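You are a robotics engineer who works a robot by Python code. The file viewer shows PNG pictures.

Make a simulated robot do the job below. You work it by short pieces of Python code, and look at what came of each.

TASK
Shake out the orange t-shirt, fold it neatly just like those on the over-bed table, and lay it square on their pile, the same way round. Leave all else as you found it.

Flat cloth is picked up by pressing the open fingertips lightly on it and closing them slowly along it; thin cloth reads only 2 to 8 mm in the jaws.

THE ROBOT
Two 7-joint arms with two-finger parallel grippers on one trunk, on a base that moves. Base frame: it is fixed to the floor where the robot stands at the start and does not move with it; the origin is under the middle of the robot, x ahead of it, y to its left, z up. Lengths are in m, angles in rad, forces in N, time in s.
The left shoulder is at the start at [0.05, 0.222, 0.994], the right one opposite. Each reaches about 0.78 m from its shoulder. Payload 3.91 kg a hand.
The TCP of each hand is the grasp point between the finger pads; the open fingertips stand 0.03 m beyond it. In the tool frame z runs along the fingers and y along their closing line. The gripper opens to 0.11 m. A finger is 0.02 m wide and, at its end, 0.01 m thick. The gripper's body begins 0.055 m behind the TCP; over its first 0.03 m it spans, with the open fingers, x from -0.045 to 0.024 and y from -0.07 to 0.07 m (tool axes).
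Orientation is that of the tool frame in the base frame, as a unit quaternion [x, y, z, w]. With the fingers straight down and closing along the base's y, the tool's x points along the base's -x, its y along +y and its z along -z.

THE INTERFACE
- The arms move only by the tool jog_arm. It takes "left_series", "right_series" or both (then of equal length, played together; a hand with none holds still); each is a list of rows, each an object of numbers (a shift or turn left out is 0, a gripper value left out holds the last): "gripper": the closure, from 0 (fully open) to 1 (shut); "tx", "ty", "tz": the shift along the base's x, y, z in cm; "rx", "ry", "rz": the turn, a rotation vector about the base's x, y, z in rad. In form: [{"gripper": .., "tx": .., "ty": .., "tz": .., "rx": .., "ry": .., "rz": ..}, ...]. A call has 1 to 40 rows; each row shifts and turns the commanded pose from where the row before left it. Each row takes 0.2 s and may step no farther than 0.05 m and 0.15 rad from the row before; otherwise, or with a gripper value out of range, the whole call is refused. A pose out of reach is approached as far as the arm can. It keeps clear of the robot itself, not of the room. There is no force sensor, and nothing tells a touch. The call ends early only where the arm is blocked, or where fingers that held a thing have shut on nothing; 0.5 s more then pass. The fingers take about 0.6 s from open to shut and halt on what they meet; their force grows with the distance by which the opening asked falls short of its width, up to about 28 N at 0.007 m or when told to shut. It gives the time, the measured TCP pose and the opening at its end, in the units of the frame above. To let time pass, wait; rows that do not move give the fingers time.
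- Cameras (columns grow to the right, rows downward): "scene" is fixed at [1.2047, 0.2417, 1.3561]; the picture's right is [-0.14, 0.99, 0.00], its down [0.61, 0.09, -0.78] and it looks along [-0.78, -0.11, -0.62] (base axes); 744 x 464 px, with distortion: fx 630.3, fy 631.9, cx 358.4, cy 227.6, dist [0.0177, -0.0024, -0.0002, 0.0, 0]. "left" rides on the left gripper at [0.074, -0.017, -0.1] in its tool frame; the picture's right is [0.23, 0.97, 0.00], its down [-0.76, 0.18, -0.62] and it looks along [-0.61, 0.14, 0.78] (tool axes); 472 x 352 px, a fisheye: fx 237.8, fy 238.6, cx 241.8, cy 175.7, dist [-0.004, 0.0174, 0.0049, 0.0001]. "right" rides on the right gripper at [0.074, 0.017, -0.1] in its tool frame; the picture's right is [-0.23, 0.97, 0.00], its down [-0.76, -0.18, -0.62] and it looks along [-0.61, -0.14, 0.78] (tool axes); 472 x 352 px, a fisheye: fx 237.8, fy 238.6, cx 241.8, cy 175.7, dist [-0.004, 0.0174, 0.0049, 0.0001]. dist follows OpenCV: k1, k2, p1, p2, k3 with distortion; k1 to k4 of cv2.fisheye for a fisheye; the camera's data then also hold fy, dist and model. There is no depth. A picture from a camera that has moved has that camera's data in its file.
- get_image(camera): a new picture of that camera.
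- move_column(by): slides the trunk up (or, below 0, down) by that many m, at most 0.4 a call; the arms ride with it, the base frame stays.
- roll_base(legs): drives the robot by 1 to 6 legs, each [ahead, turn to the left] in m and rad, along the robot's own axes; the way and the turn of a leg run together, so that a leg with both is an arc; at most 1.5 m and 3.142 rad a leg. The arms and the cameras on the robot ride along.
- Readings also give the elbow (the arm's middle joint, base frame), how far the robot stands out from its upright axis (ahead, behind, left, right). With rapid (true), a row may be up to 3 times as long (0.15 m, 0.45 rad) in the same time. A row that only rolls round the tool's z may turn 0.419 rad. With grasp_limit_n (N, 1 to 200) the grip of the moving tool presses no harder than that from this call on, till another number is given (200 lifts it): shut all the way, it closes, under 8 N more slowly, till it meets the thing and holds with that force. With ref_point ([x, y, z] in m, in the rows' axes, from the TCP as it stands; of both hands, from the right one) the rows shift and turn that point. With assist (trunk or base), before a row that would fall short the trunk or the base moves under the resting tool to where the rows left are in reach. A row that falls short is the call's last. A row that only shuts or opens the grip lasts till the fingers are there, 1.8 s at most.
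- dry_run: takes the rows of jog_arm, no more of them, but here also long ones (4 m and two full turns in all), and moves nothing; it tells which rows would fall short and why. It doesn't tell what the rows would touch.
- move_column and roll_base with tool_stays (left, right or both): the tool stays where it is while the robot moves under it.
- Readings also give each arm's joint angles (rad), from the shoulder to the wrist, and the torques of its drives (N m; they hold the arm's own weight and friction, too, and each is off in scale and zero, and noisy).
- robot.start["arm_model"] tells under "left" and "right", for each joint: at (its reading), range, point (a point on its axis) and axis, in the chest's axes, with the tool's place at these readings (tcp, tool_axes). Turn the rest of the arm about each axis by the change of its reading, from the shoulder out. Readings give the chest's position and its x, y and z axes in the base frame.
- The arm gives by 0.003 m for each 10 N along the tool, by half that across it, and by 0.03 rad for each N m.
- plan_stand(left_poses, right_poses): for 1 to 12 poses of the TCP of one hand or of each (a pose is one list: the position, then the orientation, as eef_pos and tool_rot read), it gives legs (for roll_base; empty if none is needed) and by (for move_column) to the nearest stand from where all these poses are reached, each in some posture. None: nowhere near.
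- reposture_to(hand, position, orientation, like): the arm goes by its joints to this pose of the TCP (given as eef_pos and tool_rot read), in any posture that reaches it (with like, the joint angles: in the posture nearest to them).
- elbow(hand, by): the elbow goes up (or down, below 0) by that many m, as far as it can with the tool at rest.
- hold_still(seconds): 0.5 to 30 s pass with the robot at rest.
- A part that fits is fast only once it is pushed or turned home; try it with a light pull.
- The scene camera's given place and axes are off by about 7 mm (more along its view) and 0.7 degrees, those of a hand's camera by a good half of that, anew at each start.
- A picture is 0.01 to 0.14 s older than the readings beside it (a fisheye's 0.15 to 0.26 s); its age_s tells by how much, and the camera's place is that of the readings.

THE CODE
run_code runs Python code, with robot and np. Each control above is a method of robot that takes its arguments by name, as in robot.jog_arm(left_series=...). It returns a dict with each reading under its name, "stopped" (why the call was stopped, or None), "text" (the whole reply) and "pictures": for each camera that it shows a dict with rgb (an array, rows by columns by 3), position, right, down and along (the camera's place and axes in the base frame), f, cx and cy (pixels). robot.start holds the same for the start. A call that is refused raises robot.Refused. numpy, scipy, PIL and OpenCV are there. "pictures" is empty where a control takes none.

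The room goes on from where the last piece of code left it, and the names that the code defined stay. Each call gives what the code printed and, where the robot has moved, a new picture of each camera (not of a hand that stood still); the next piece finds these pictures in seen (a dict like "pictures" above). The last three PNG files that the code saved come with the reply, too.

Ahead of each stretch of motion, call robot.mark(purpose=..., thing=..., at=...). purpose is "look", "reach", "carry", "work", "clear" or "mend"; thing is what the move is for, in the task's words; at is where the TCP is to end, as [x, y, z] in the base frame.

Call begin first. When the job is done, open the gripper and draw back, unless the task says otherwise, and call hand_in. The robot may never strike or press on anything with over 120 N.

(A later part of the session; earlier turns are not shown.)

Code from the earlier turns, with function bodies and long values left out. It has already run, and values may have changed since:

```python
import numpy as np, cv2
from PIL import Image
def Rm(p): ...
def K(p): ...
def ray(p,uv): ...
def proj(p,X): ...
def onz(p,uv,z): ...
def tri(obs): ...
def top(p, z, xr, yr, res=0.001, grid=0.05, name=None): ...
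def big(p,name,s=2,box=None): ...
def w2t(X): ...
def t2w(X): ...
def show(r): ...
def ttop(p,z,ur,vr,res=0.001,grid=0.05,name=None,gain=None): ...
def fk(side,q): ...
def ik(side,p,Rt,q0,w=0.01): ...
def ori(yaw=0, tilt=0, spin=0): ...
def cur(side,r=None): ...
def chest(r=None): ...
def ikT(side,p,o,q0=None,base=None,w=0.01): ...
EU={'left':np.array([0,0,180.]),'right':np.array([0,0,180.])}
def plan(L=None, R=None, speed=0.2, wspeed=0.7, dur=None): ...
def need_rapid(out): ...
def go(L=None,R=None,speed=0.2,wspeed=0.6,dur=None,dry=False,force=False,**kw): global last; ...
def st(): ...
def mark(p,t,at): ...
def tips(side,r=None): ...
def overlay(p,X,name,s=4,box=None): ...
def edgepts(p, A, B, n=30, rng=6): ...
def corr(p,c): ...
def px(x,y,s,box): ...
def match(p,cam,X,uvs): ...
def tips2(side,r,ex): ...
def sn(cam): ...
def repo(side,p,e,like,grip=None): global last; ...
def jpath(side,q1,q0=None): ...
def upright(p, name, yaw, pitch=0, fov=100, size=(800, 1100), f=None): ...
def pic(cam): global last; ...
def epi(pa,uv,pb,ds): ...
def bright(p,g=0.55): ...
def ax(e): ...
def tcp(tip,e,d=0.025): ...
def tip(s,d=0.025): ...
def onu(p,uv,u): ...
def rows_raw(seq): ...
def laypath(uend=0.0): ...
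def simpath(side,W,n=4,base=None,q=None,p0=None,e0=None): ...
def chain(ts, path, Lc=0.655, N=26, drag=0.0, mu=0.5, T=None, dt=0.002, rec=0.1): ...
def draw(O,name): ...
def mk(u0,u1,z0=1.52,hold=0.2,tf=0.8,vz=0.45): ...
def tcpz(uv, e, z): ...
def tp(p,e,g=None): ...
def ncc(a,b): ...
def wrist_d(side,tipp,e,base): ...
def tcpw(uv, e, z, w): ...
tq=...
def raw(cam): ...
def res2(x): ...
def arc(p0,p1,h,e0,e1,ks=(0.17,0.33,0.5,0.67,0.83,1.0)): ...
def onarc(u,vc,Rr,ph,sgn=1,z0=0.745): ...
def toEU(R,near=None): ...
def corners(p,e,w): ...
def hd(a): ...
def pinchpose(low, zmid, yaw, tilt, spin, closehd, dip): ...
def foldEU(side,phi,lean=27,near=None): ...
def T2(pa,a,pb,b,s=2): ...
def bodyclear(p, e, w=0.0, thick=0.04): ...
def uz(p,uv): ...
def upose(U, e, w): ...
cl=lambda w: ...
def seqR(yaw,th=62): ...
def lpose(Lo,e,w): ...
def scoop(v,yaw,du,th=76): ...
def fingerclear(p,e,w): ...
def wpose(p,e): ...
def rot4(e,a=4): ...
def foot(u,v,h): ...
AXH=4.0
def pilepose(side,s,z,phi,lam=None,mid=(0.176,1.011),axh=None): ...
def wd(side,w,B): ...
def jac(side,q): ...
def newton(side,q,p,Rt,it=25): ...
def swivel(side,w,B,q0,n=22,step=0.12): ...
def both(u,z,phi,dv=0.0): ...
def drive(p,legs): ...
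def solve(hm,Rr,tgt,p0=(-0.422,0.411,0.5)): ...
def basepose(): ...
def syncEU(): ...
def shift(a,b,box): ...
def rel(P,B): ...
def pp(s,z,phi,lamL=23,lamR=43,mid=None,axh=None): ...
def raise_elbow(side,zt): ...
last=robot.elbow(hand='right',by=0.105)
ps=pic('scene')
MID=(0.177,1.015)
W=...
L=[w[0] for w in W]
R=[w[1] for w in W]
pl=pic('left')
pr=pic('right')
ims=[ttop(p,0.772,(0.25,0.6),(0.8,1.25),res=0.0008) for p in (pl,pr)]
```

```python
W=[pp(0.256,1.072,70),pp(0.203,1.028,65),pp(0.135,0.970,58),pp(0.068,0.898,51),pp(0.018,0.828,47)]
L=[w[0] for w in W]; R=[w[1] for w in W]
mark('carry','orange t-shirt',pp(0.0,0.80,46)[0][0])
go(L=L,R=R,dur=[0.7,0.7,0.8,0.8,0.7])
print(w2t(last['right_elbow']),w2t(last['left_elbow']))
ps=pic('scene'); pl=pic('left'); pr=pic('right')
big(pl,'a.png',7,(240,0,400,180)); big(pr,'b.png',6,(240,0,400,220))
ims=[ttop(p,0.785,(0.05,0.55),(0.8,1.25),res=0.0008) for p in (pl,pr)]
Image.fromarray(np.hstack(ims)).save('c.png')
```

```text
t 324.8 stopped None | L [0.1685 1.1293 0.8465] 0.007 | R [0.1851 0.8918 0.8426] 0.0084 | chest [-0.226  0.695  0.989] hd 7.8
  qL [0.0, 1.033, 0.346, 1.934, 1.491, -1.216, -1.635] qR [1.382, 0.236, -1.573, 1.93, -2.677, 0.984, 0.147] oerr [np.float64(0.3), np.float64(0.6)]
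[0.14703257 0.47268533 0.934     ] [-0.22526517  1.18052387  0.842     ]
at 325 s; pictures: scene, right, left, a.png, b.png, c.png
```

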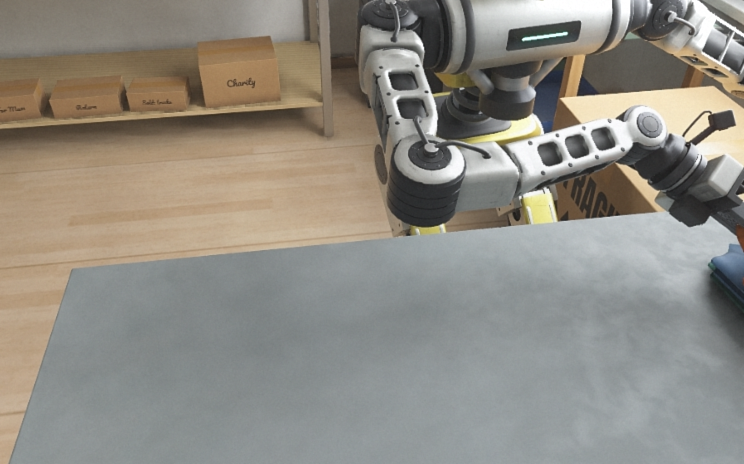

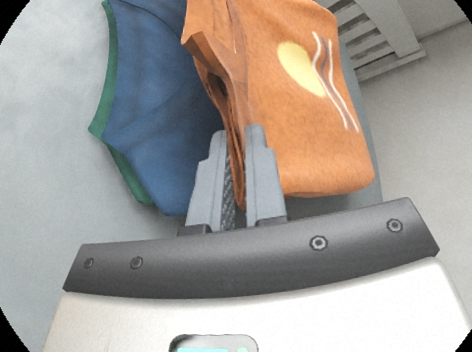

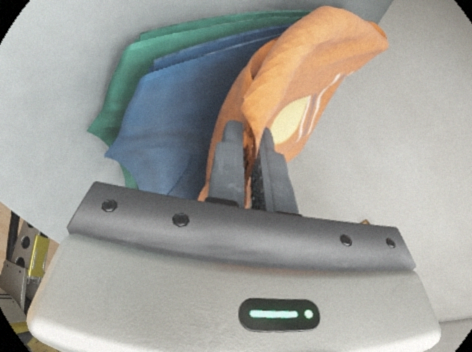

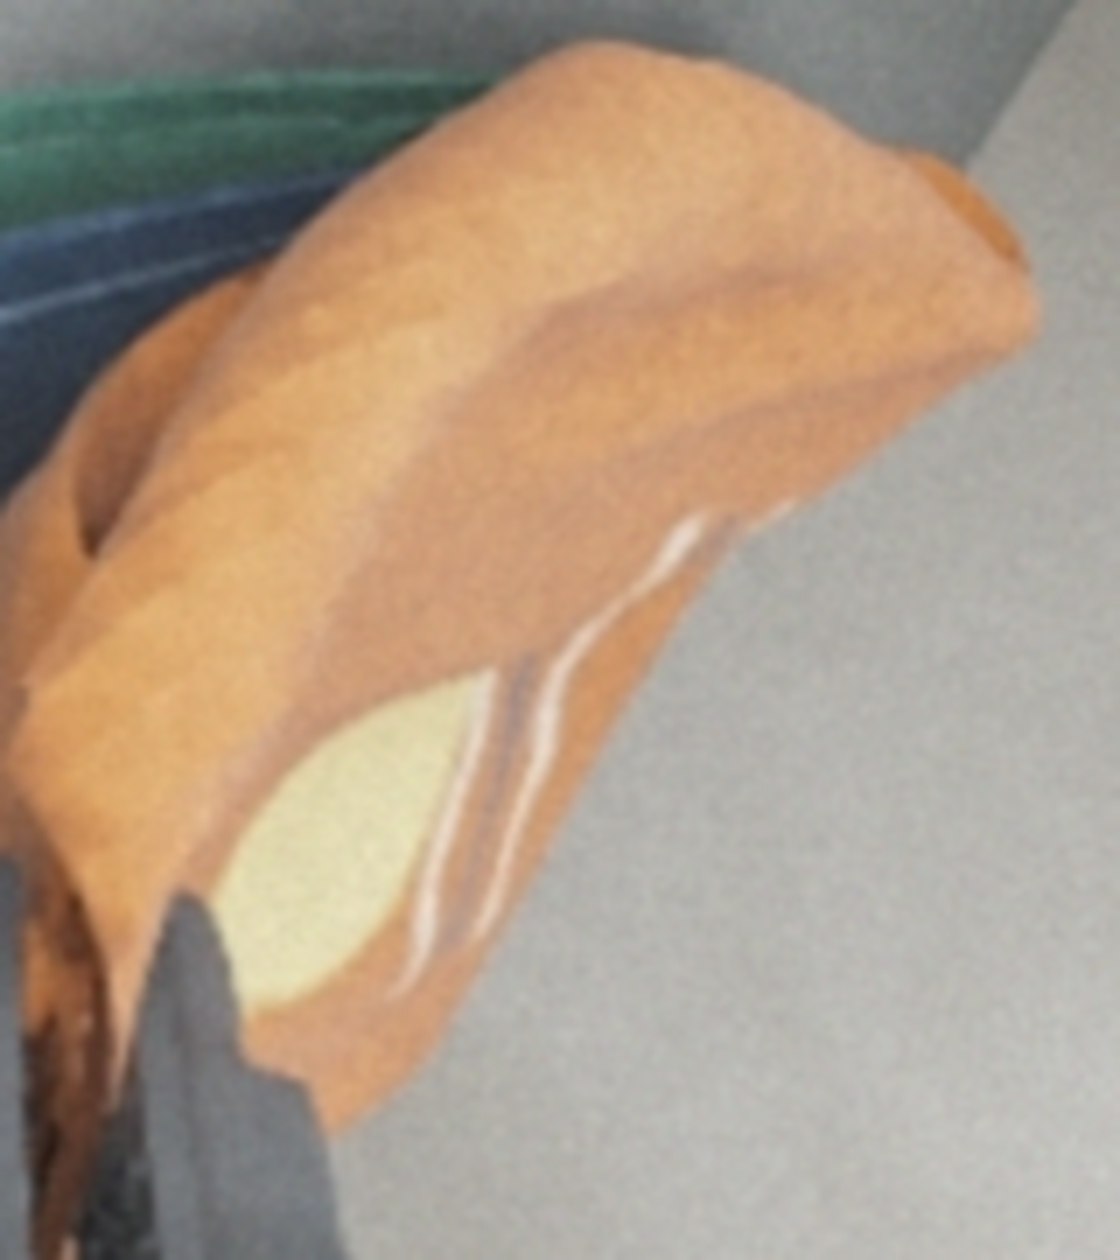

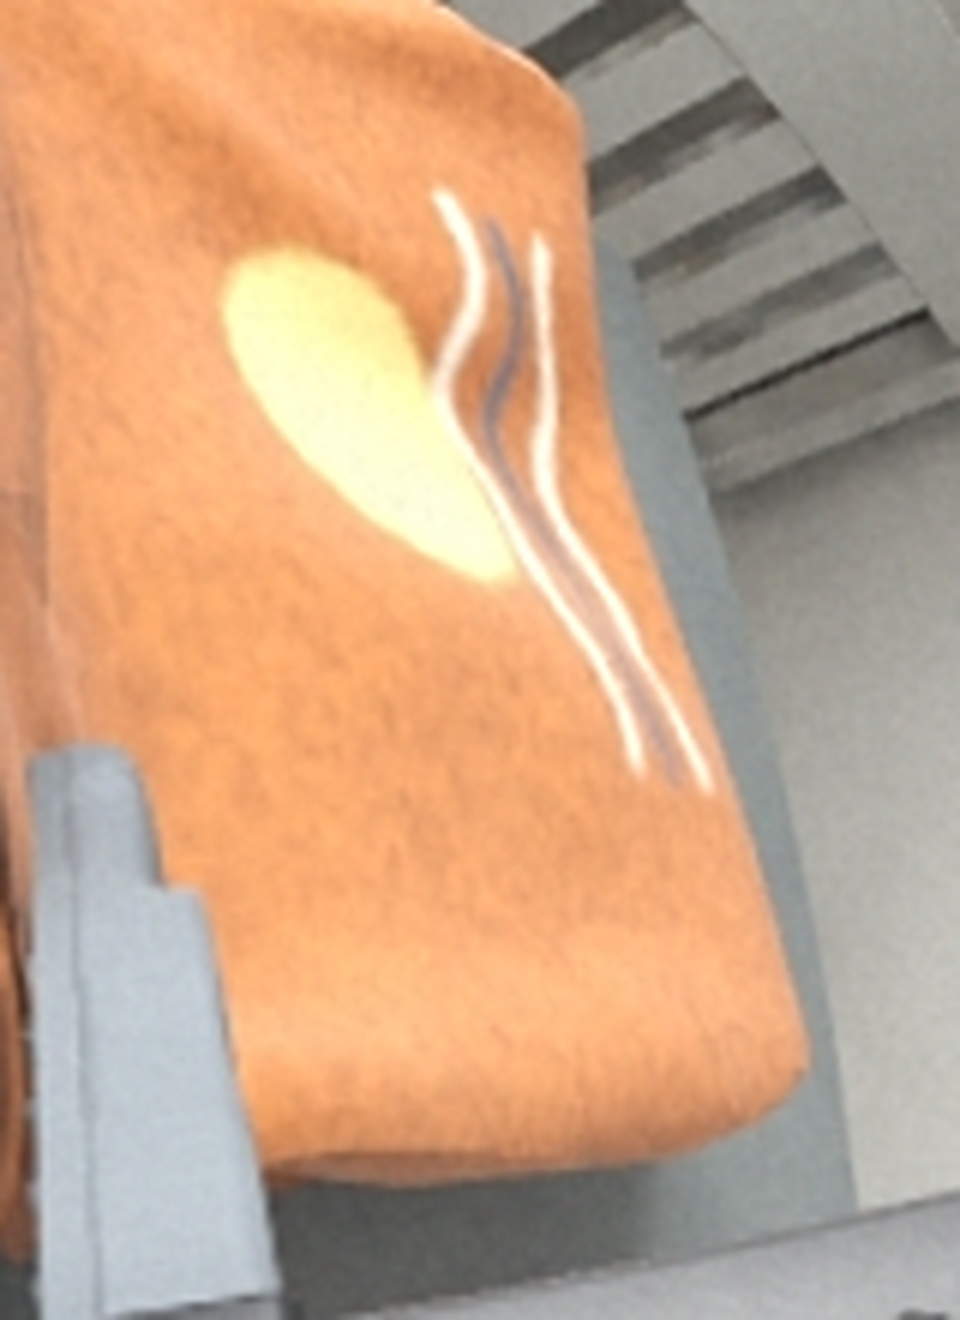

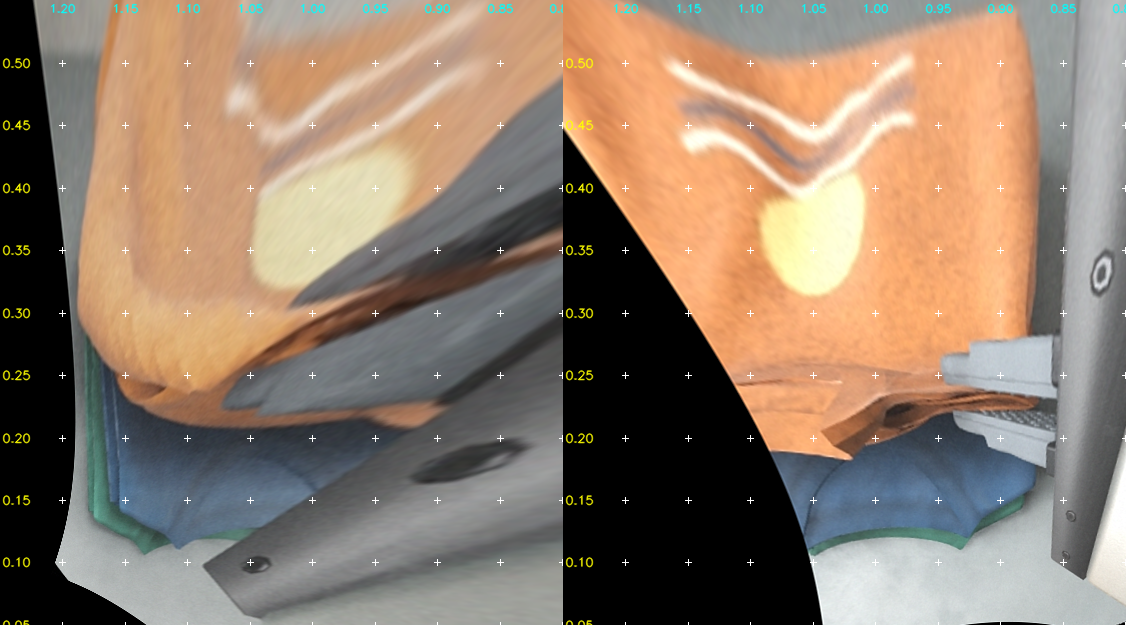

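```python
bl=(240,0,400,180); br=(240,0,400,220)
def T3(a,b):
    r=tri([(pl,px(*a,7,bl)),(pr,px(*b,6,br))]); return np.round(w2t(r[0]),3),r[1]
print('w3 R',T3((475,945),(712,793))); print('w1 R',T3((388,1000),(642,778)))
print('w1 L',T3((705,512),(436,188))); print('w3 L',T3((798,500),(539,232))); print('hump',T3((1035,320),(575,105)))
print(tip('left',0.03),tip('right',0.03))
```

```text
w3 R (array([0.434, 0.953, 0.811]), [array([1.1, 0.5]), array([-1.3,  0.5])])
w1 R (array([0.396, 0.952, 0.809]), [array([1.3, 0.5]), array([-1.6,  0.6])])
w1 L (array([0.382, 1.11 , 0.809]), [array([0.3, 0.1]), array([-0.3,  0.1])])
w3 L (array([0.419, 1.109, 0.815]), [array([1.1, 0.5]), array([-0.9,  0.5])])
hump (array([0.446, 1.164, 0.829]), [array([1.7, 0.9]), array([-1.2,  0.7])])
[0.18957846 1.11912995 0.82770484] [0.19987444 0.91332526 0.82779631]
at 325 s; pictures: none, as the robot has not moved
```

```python
def back(w,side,dh,dz,phi,lam):
    e=foldEU(side,phi,lam)+[AXH,0,0]; d=ori(*w[1]).apply([0,0,1.]); h=d[:2]/np.linalg.norm(d[:2]); t=w[0]+0.03*d
    return tcp(np.r_[t[:2]-dh*h,t[2]+dz],e,0.03),e
w=pp(-0.002,0.793,50)
L=[w[0][:2]+(1.0,),back(w[0],'left',0.0,0.005,50,23)+(0.82,),back(w[0],'left',0.022,0.009,50,23)+(0.76,),back(w[0],'left',0.05,0.022,48,23)+(0.72,),back(w[0],'left',0.062,0.07,44,22)+(0.7,)]
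R=[w[1][:2]+(1.0,),back(w[1],'right',0.0,0.005,50,43)+(0.81,),back(w[1],'right',0.025,0.010,49,43)+(0.75,),back(w[1],'right',0.055,0.024,46,43)+(0.72,),back(w[1],'right',0.068,0.07,42,42)+(0.7,)]
for W in (L,R):
    print([bodyclear(x[0],x[1]) for x in W]); print([min(c[:,2].min() for c in corners(x[0],x[1],max(0.008,0.11*(1-x[2]))).values()) for x in W])
simpath('right',R); simpath('left',L)
go(L=L,R=R,dur=[0.8,0.6,0.5,0.5,0.6],dry=True)
```

```text
[0.0436, 0.0486, 0.0526, 0.0691, 0.1246]
[np.float64(0.7798), np.float64(0.7802), np.float64(0.7817), np.float64(0.7935), np.float64(0.8419)]
[0.0196, 0.0246, 0.0308, 0.0485, 0.1007]
[np.float64(0.7779), np.float64(0.778), np.float64(0.7806), np.float64(0.794), np.float64(0.8403)]
right [0.165 0.89  0.807] [ 1.42  0.21 -1.74  1.96 -2.81  0.98  0.31] 0.0019 0.025 [0.149 0.48  0.942]
right [0.165 0.89  0.812] [ 1.44  0.21 -1.74  1.97 -2.81  0.98  0.33] 0.0013 0.018 [0.149 0.48  0.947]
right [0.151 0.87  0.817] [ 1.4   0.27 -1.7   2.07 -2.81  1.04  0.3 ] 0.001 0.013 [0.147 0.461 0.937]
right [0.134 0.846 0.832] [ 1.41  0.35 -1.66  2.2  -2.76  1.08  0.3 ] 0.0 0.0 [0.145 0.44  0.941]
right [0.127 0.835 0.88 ] [ 1.53  0.37 -1.55  2.25 -2.5   1.13  0.29] 0.0 0.0 [0.148 0.434 0.977]
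left [0.148 1.128 0.811] [-0.17  0.9   0.47  1.99  1.45 -1.18 -1.75] 0.0 0.0 [-0.254  1.156  0.81 ]
left [0.148 1.128 0.816] [-0.17  0.91  0.47  1.99  1.45 -1.18 -1.74] 0.0 0.0 [-0.253  1.158  0.812]
left [0.128 1.137 0.82 ] [-0.24  0.89  0.58  2.01  1.49 -1.22 -1.78] 0.0 0.0 [-0.268  1.153  0.81 ]
left [0.103 1.149 0.833] [-0.3   0.89  0.71  2.03  1.55 -1.32 -1.78] 0.0 0.0 [-0.279  1.153  0.815]
left [0.094 1.154 0.883] [-0.27  1.02  0.8   2.03  1.63 -1.44 -1.64] 0.0 0.0 [-0.269  1.177  0.848]
rows 15 max step 2.1 0.03 every row is in reach
at 325 s; pictures: scene
```

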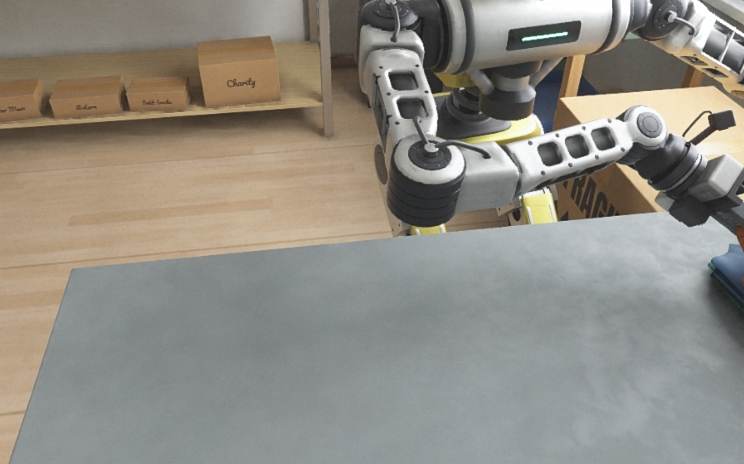

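```python
wr=pilepose('right',-0.002,0.792,47,43,MID); wl=pilepose('left',-0.002,0.790,52,23,MID)
L=[wl[:2]+(1.0,),back(wl,'left',0.0,0.005,52,23)+(0.82,),back(wl,'left',0.022,0.009,52,23)+(0.76,),back(wl,'left',0.05,0.022,49,23)+(0.72,),back(wl,'left',0.06,0.075,42,20)+(0.7,)]
R=[wr[:2]+(1.0,),back(wr,'right',0.0,0.005,47,43)+(0.81,),back(wr,'right',0.025,0.010,47,43)+(0.75,),back(wr,'right',0.055,0.024,45,43)+(0.72,),back(wr,'right',0.066,0.075,38,40)+(0.7,)]
go(L=L[:1],R=R[:1],dur=[0.8])
mark('clear','orange t-shirt',L[-1][0])
go(L=L[1:],R=R[1:],dur=[0.6,0.5,0.5,0.7])
ps=pic('scene'); pl=pic('left'); pr=pic('right'); pl4,pr4=pl,pr
big(pl,'a.png',2.5); big(pr,'b.png',2.5)
ims=[ttop(p,0.795,(0.05,0.55),(0.8,1.25),res=0.0008) for p in (pl,pr)]
Image.fromarray(np.hstack(ims)).save('c.png')
```

```text
t 326.3 stopped None | L [0.148  1.1277 0.8089] 0.0073 | R [0.167  0.8899 0.8097] 0.009 | chest [-0.227  0.695  0.989] hd 7.8
  qL [-0.192, 0.874, 0.478, 1.993, 1.445, -1.145, -1.785] qR [1.297, 0.232, -1.614, 1.957, -2.796, 0.998, 0.182] oerr [np.float64(0.1), np.float64(0.3)]
t 329.8 stopped None | L [0.095  1.1517 0.8845] 0.0316 | R [0.1299 0.8371 0.8828] 0.0339 | chest [-0.226  0.695  0.988] hd 7.8
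  qL [-0.272, 1.065, 0.785, 2.042, 1.613, -1.447, -1.581] qR [1.477, 0.346, -1.45, 2.203, -2.372, 1.197, 0.204] oerr [np.float64(0.3), np.float64(0.5)]
at 330 s; pictures: scene, right, left, a.png, b.png, c.png
```

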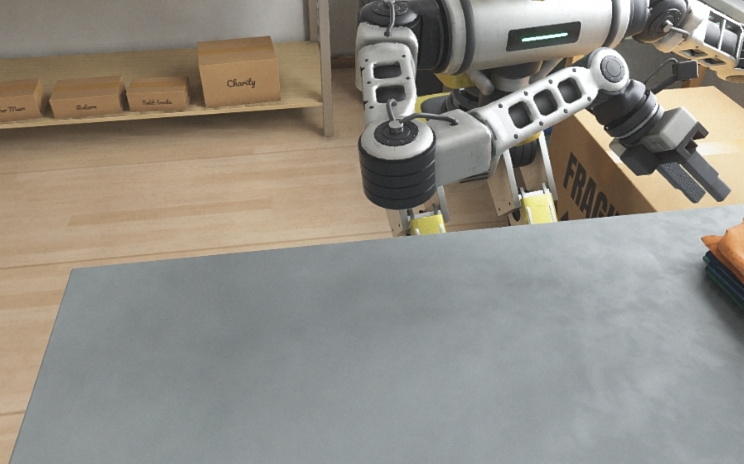

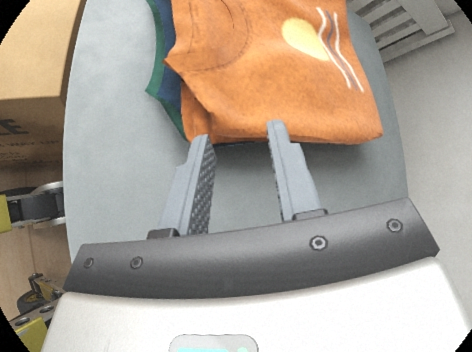

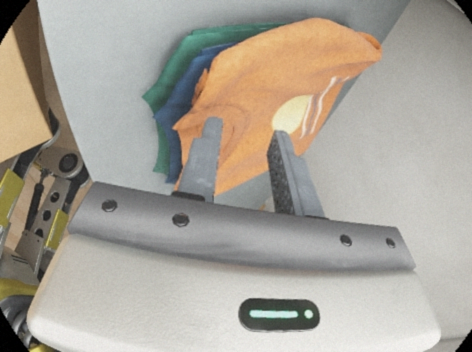

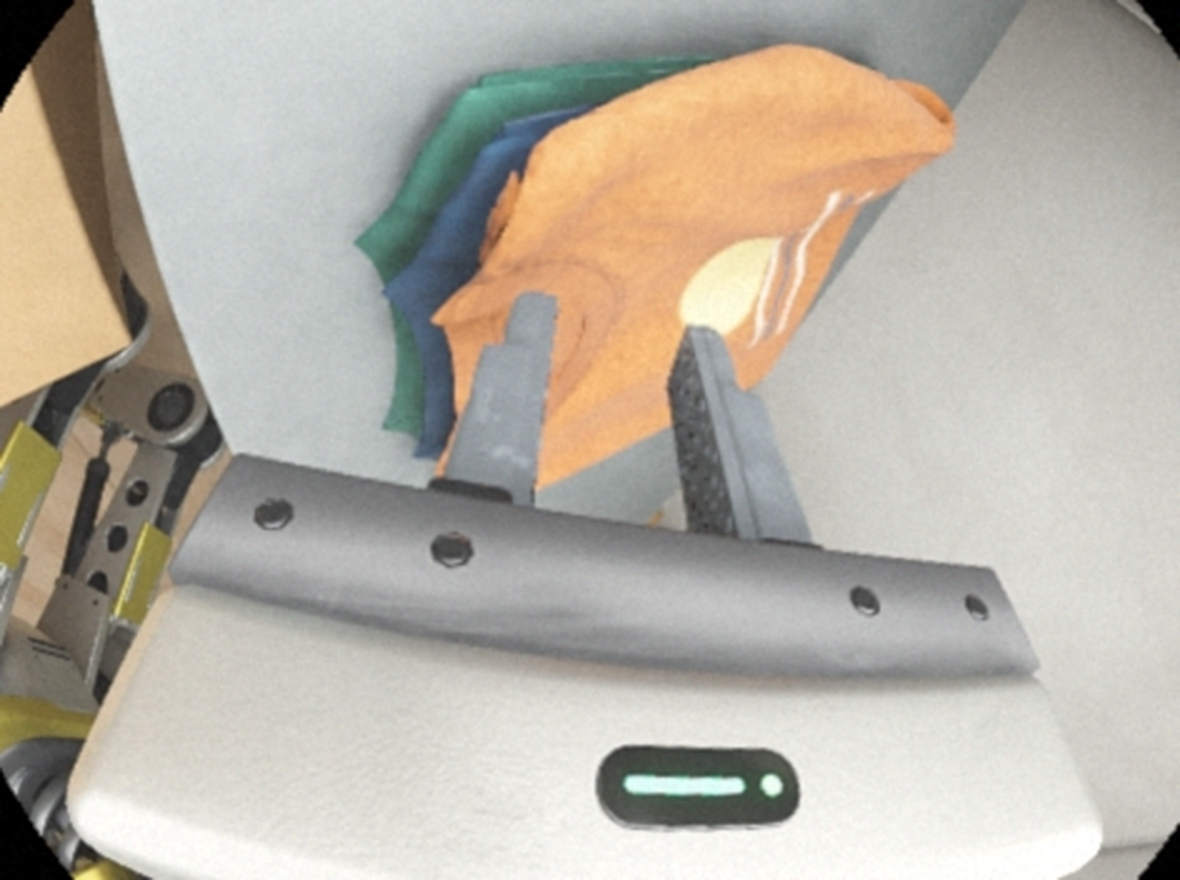

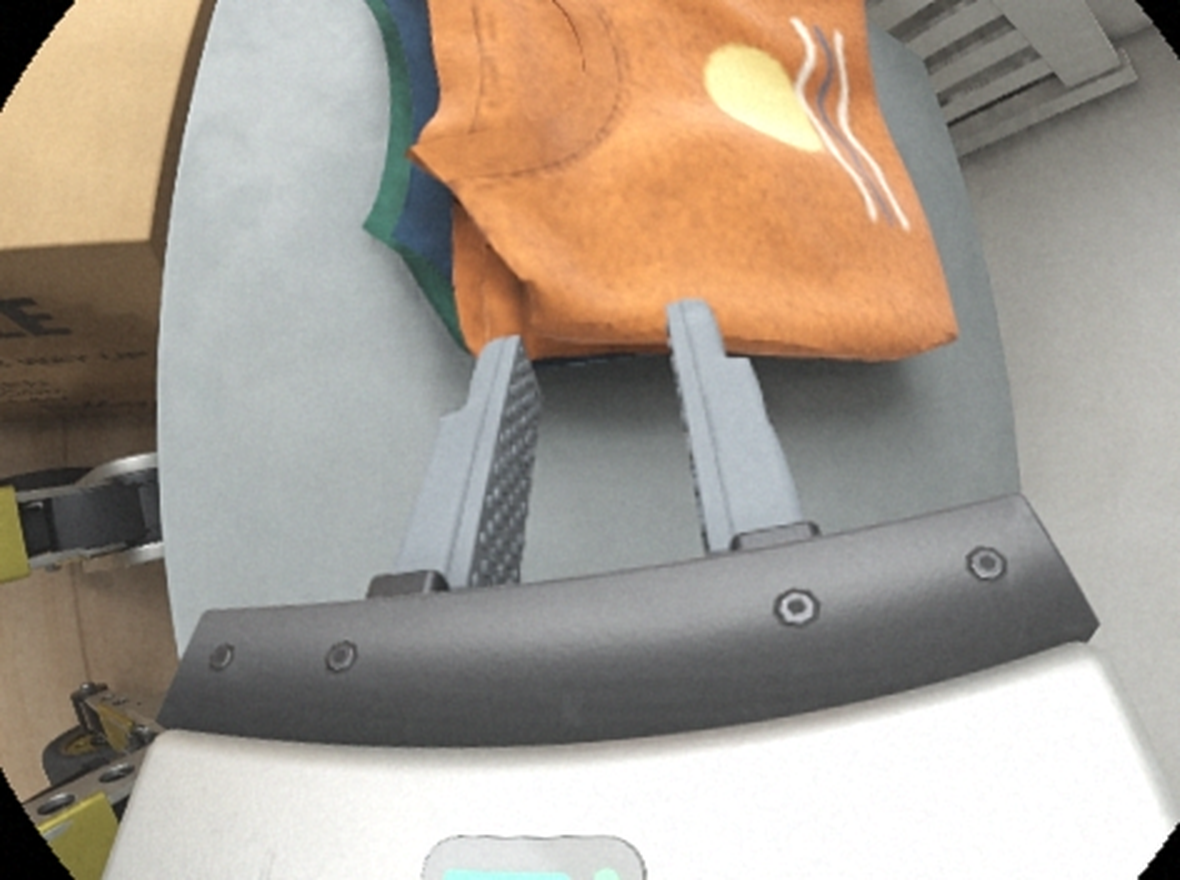

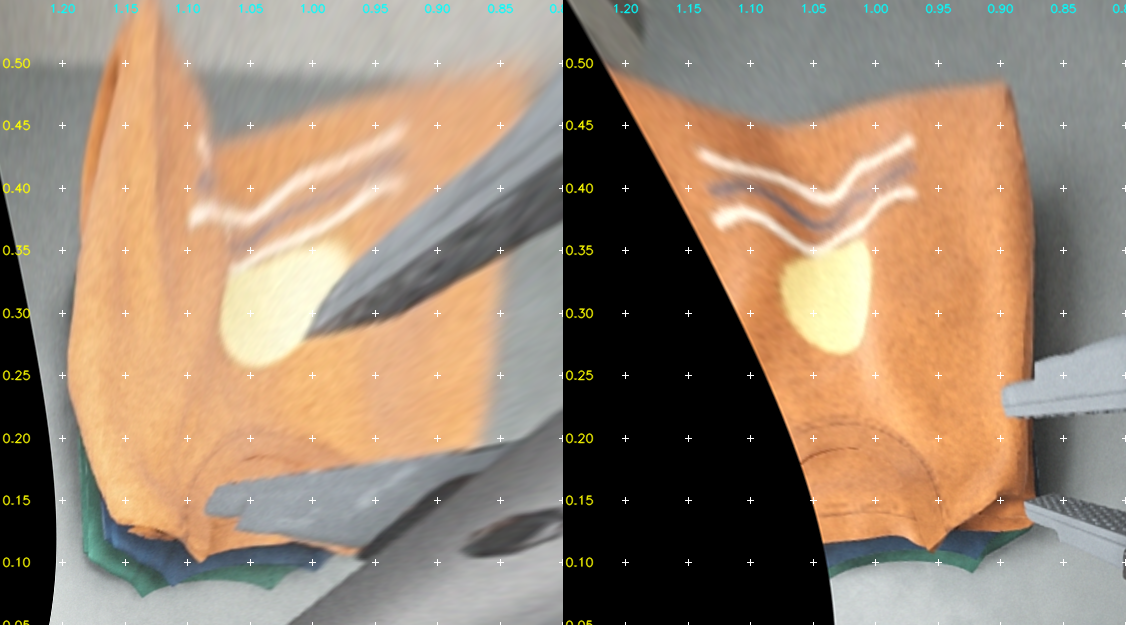

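```python
big(pl,'a.png',8,(235,5,395,175)); big(pr,'b.png',6,(150,0,400,165)); big(ps,'c.png',12,(684,205,744,320))
print(w2t(pl['position']).round(3),w2t(pr['position']).round(3))
for nm,a_,b_ in (('w3 R',(778,340),(908,229)),('w1 R',(753,347),(874,221)),('w1 L',(838,195),(793,18)),('w3 L',(876,194),(837,30)),('far R',(758,385),(958,338))):
    print(nm,T2(pl,a_,pr,b_,2.5))
```

```text
[0.026 1.25  0.926] [0.07  0.827 0.994]
w3 R (array([0.402, 0.956, 0.813]), [array([0.8, 0.3]), array([-1. ,  0.4])])
w1 R (array([0.371, 0.957, 0.809]), [array([0.6, 0.2]), array([-0.7,  0.3])])
w1 L (array([0.351, 1.109, 0.807]), [array([0.6, 0.2]), array([-0.5,  0.2])])
w3 L (array([0.39 , 1.111, 0.814]), [array([0.5, 0.2]), array([-0.5,  0.2])])
far R (array([0.426, 0.884, 0.817]), [array([1.5, 0.7]), array([-2.2,  0.8])])
at 330 s; pictures: a.png, b.png, c.png
```

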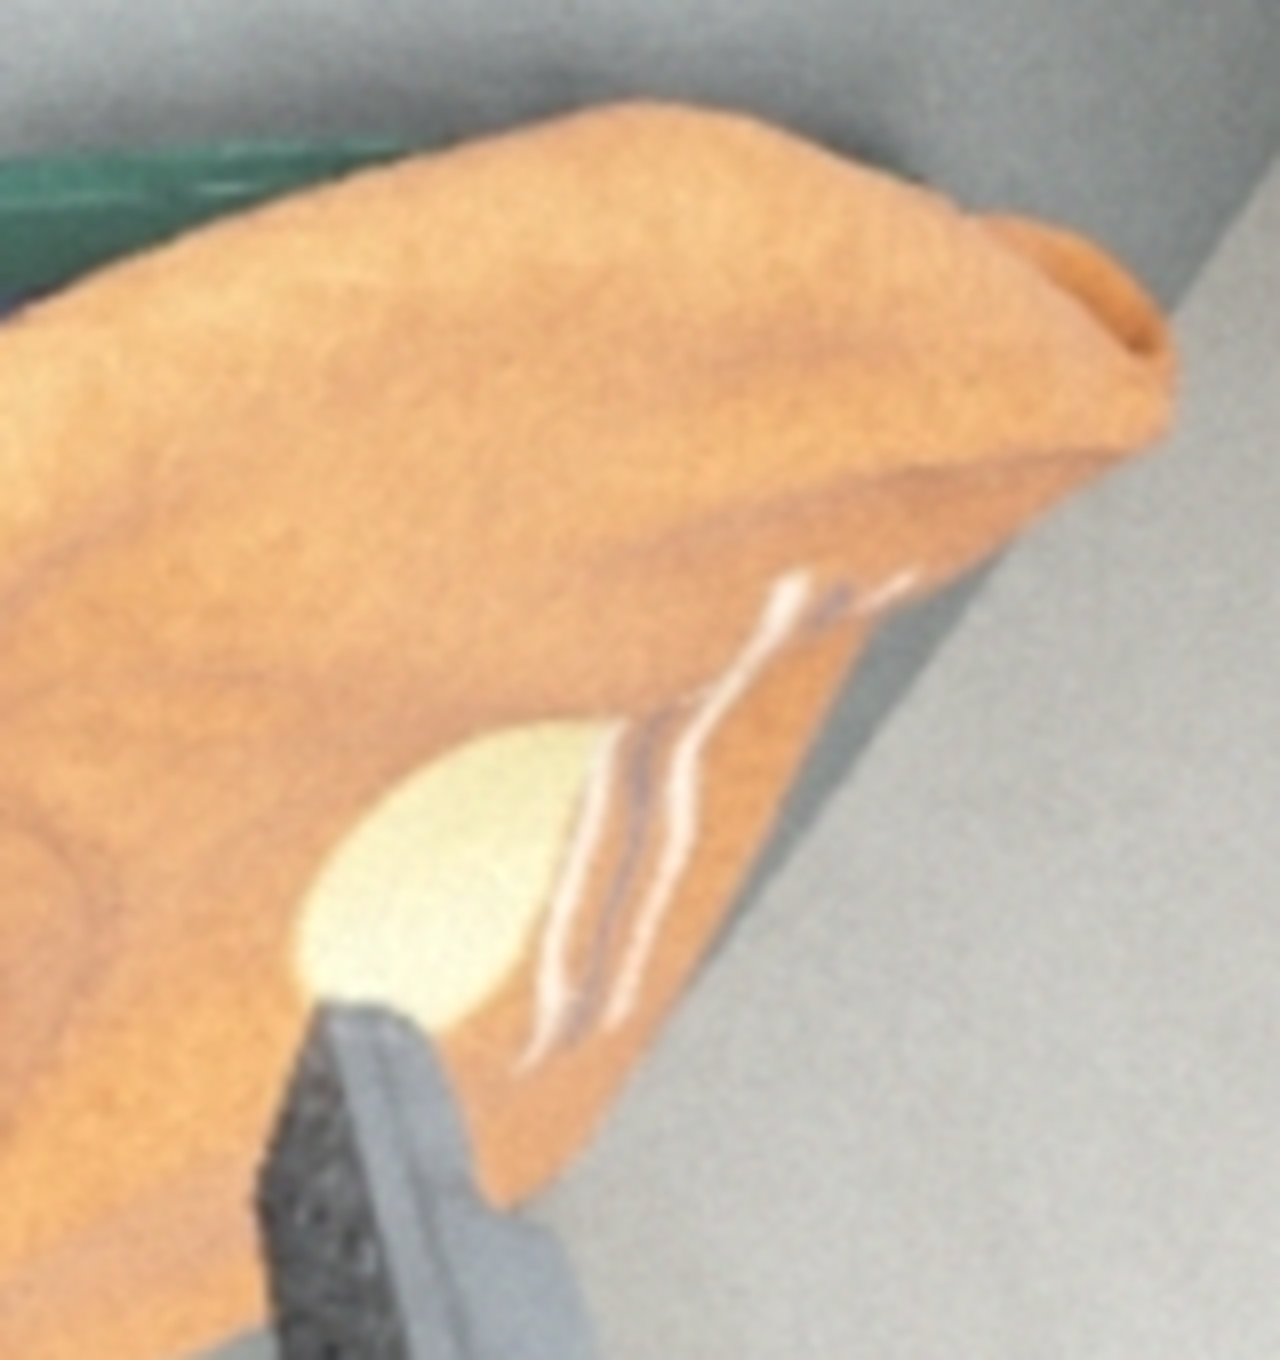

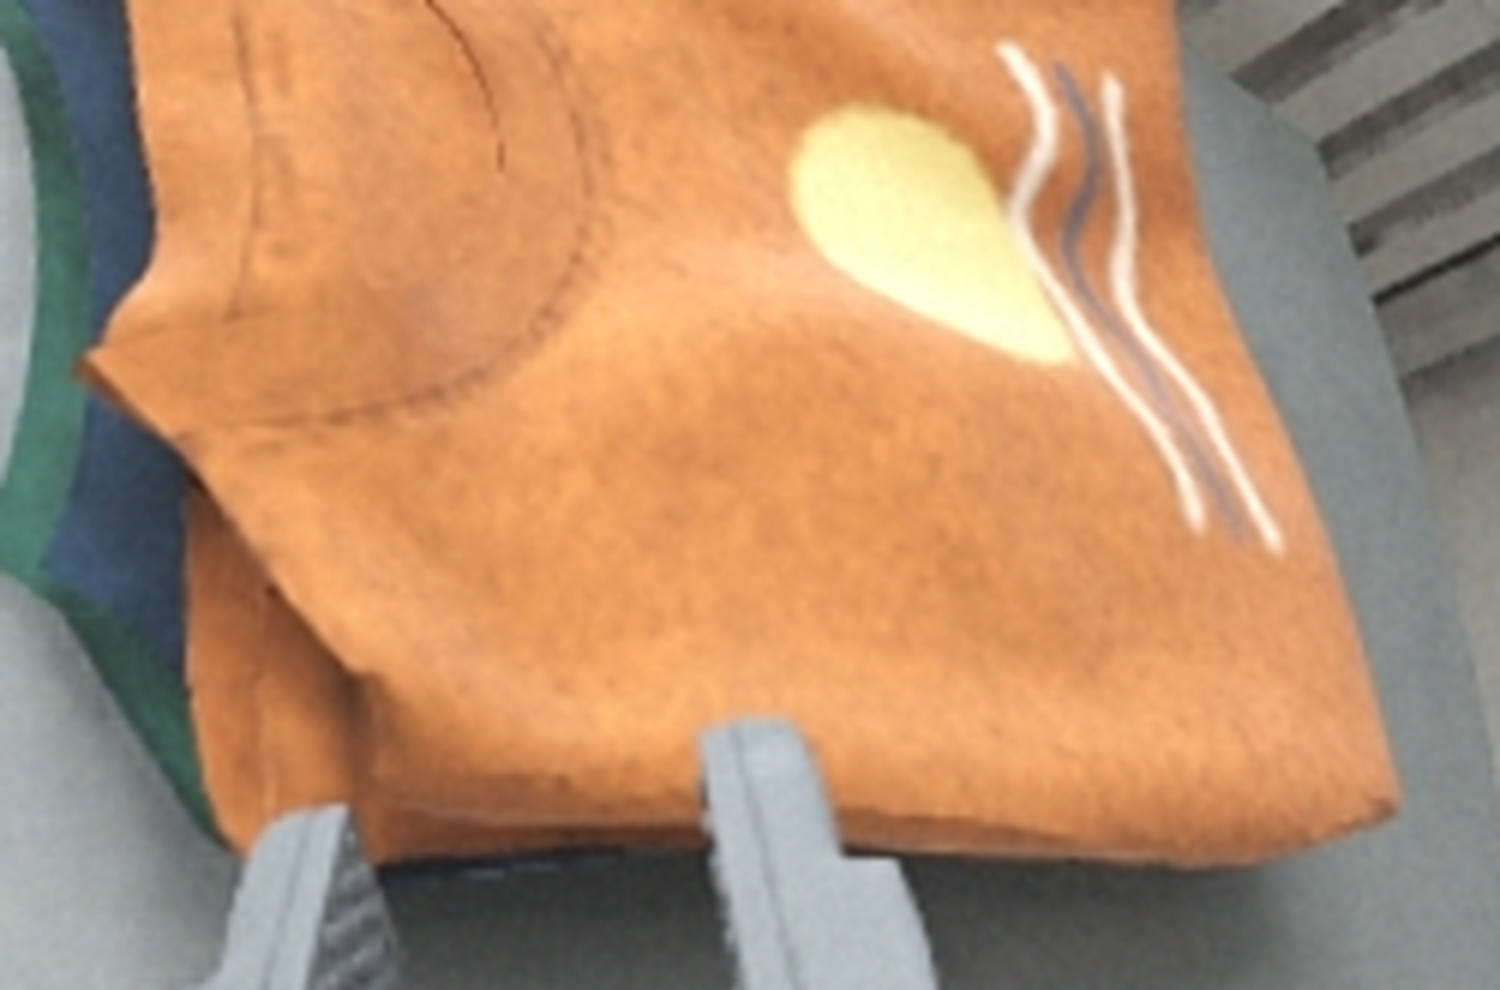

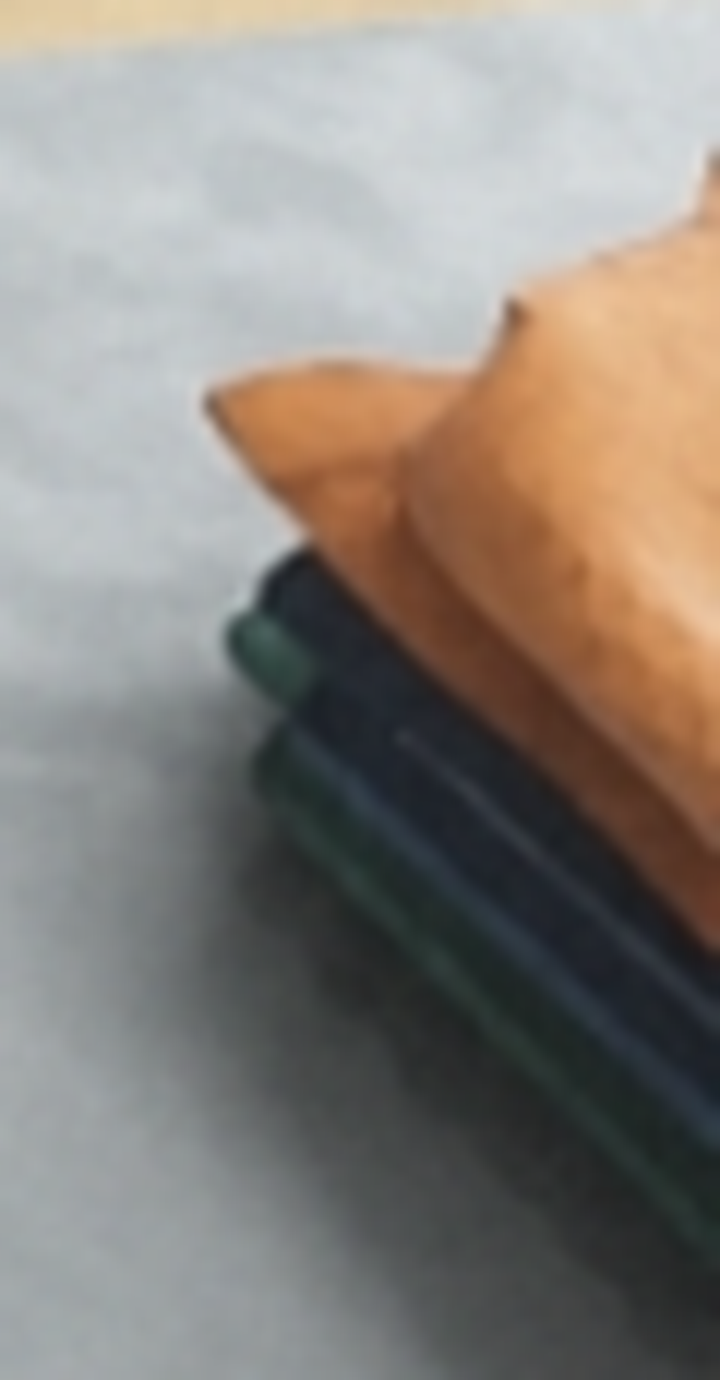

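```python
print(EU)
L=[tq((0.20,1.15,0.93),(15,40,55),0.6),tq((0.31,1.15,0.93),(50,40,0),0.55)]
R=[tq((0.22,0.89,0.93),(52,48,25),0.6),tq((0.33,0.93,0.93),(42,47,0),0.55)]
simpath('left',L); simpath('right',R)
go(L=L,R=R,dur=[1.2,1.2],dry=True)
```

```text
{'left': array([-24.54375813,  45.70701066, 110.79937341]), 'right': array([57.73187829, 52.86815018, 50.55482247])}
left [0.181 1.145 0.953] [-0.36  1.81  0.61  2.    1.42 -1.16 -1.43] 0.0 0.0 [-0.205  1.212  1.057]
left [0.298 1.135 0.953] [-0.77  2.48  0.68  1.49  1.5  -1.17 -1.71] 0.0 0.0 [-0.054  1.119  1.15 ]
right [0.206 0.872 0.95 ] [ 1.56  0.18 -1.26  1.8  -2.13  1.3   0.41] 0.0 0.0 [0.152 0.488 0.989]
right [0.314 0.915 0.95 ] [ 1.55 -0.05 -1.22  1.23 -2.21  1.24  0.66] 0.0 0.0 [0.143 0.557 0.99 ]
rows 12 max step 2.4 0.13 every row is in reach
at 330 s; pictures: scene
```

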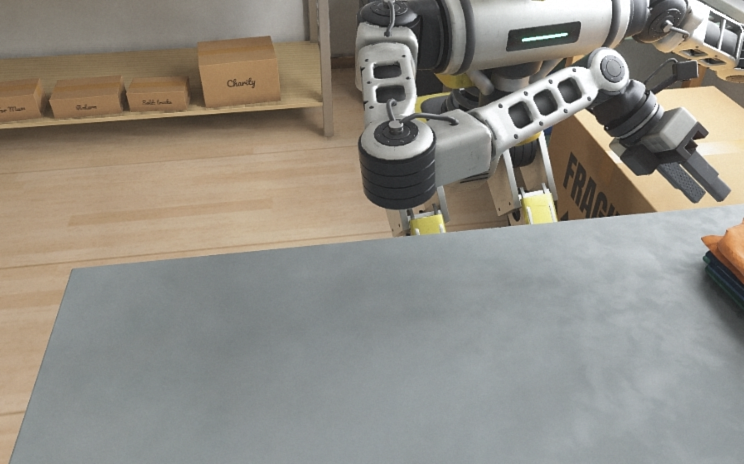

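```python
L=[tq((0.20,1.155,0.93),(0,42,65),0.62),tq((0.33,1.15,0.93),(20,42,15),0.62)]
R=[tq((0.22,0.89,0.93),(52,48,25),0.6),tq((0.33,0.93,0.93),(42,47,0),0.55)]
simpath('left',L)
mark('reach','orange t-shirt (pat it flat)',tcp((0.42,1.14,0.79),(20,45,15),0.03))
go(L=L,R=R,dur=[1.2,1.2])
ps=pic('scene'); pl=pic('left'); pr=pic('right'); pl5,pr5=pl,pr
big(pl,'a.png',2.5); big(pr,'b.png',2.5)
ims=[ttop(p,0.795,(0.05,0.55),(0.8,1.25),res=0.0008) for p in (pl,pr)]
Image.fromarray(np.hstack(ims)).save('c.png'); print(w2t(pl['position']).round(3),w2t(pr['position']).round(3))
```

```text
left [0.18  1.155 0.952] [-0.29  1.68  0.58  1.93  1.56 -1.1  -1.68] 0.0 0.0 [-0.221  1.218  1.025]
left [0.311 1.143 0.952] [-0.73  2.3   0.67  1.53  1.57 -0.84 -2.03] 0.0 0.0 [-0.089  1.155  1.131]
t 332.9 stopped None | L [0.3116 1.1421 0.9516] 0.0417 | R [0.3132 0.9153 0.9502] 0.0479 | chest [-0.227  0.695  0.988] hd 7.8
  qL [-0.703, 2.332, 0.6, 1.529, 1.611, -0.803, -2.033] qR [1.56, -0.051, -1.223, 1.227, -2.197, 1.237, 0.668] oerr [np.float64(0.2), np.float64(0.3)]
[0.279 1.169 1.073] [0.31  0.886 1.073]
at 333 s; pictures: scene, right, left, a.png, b.png, c.png
```

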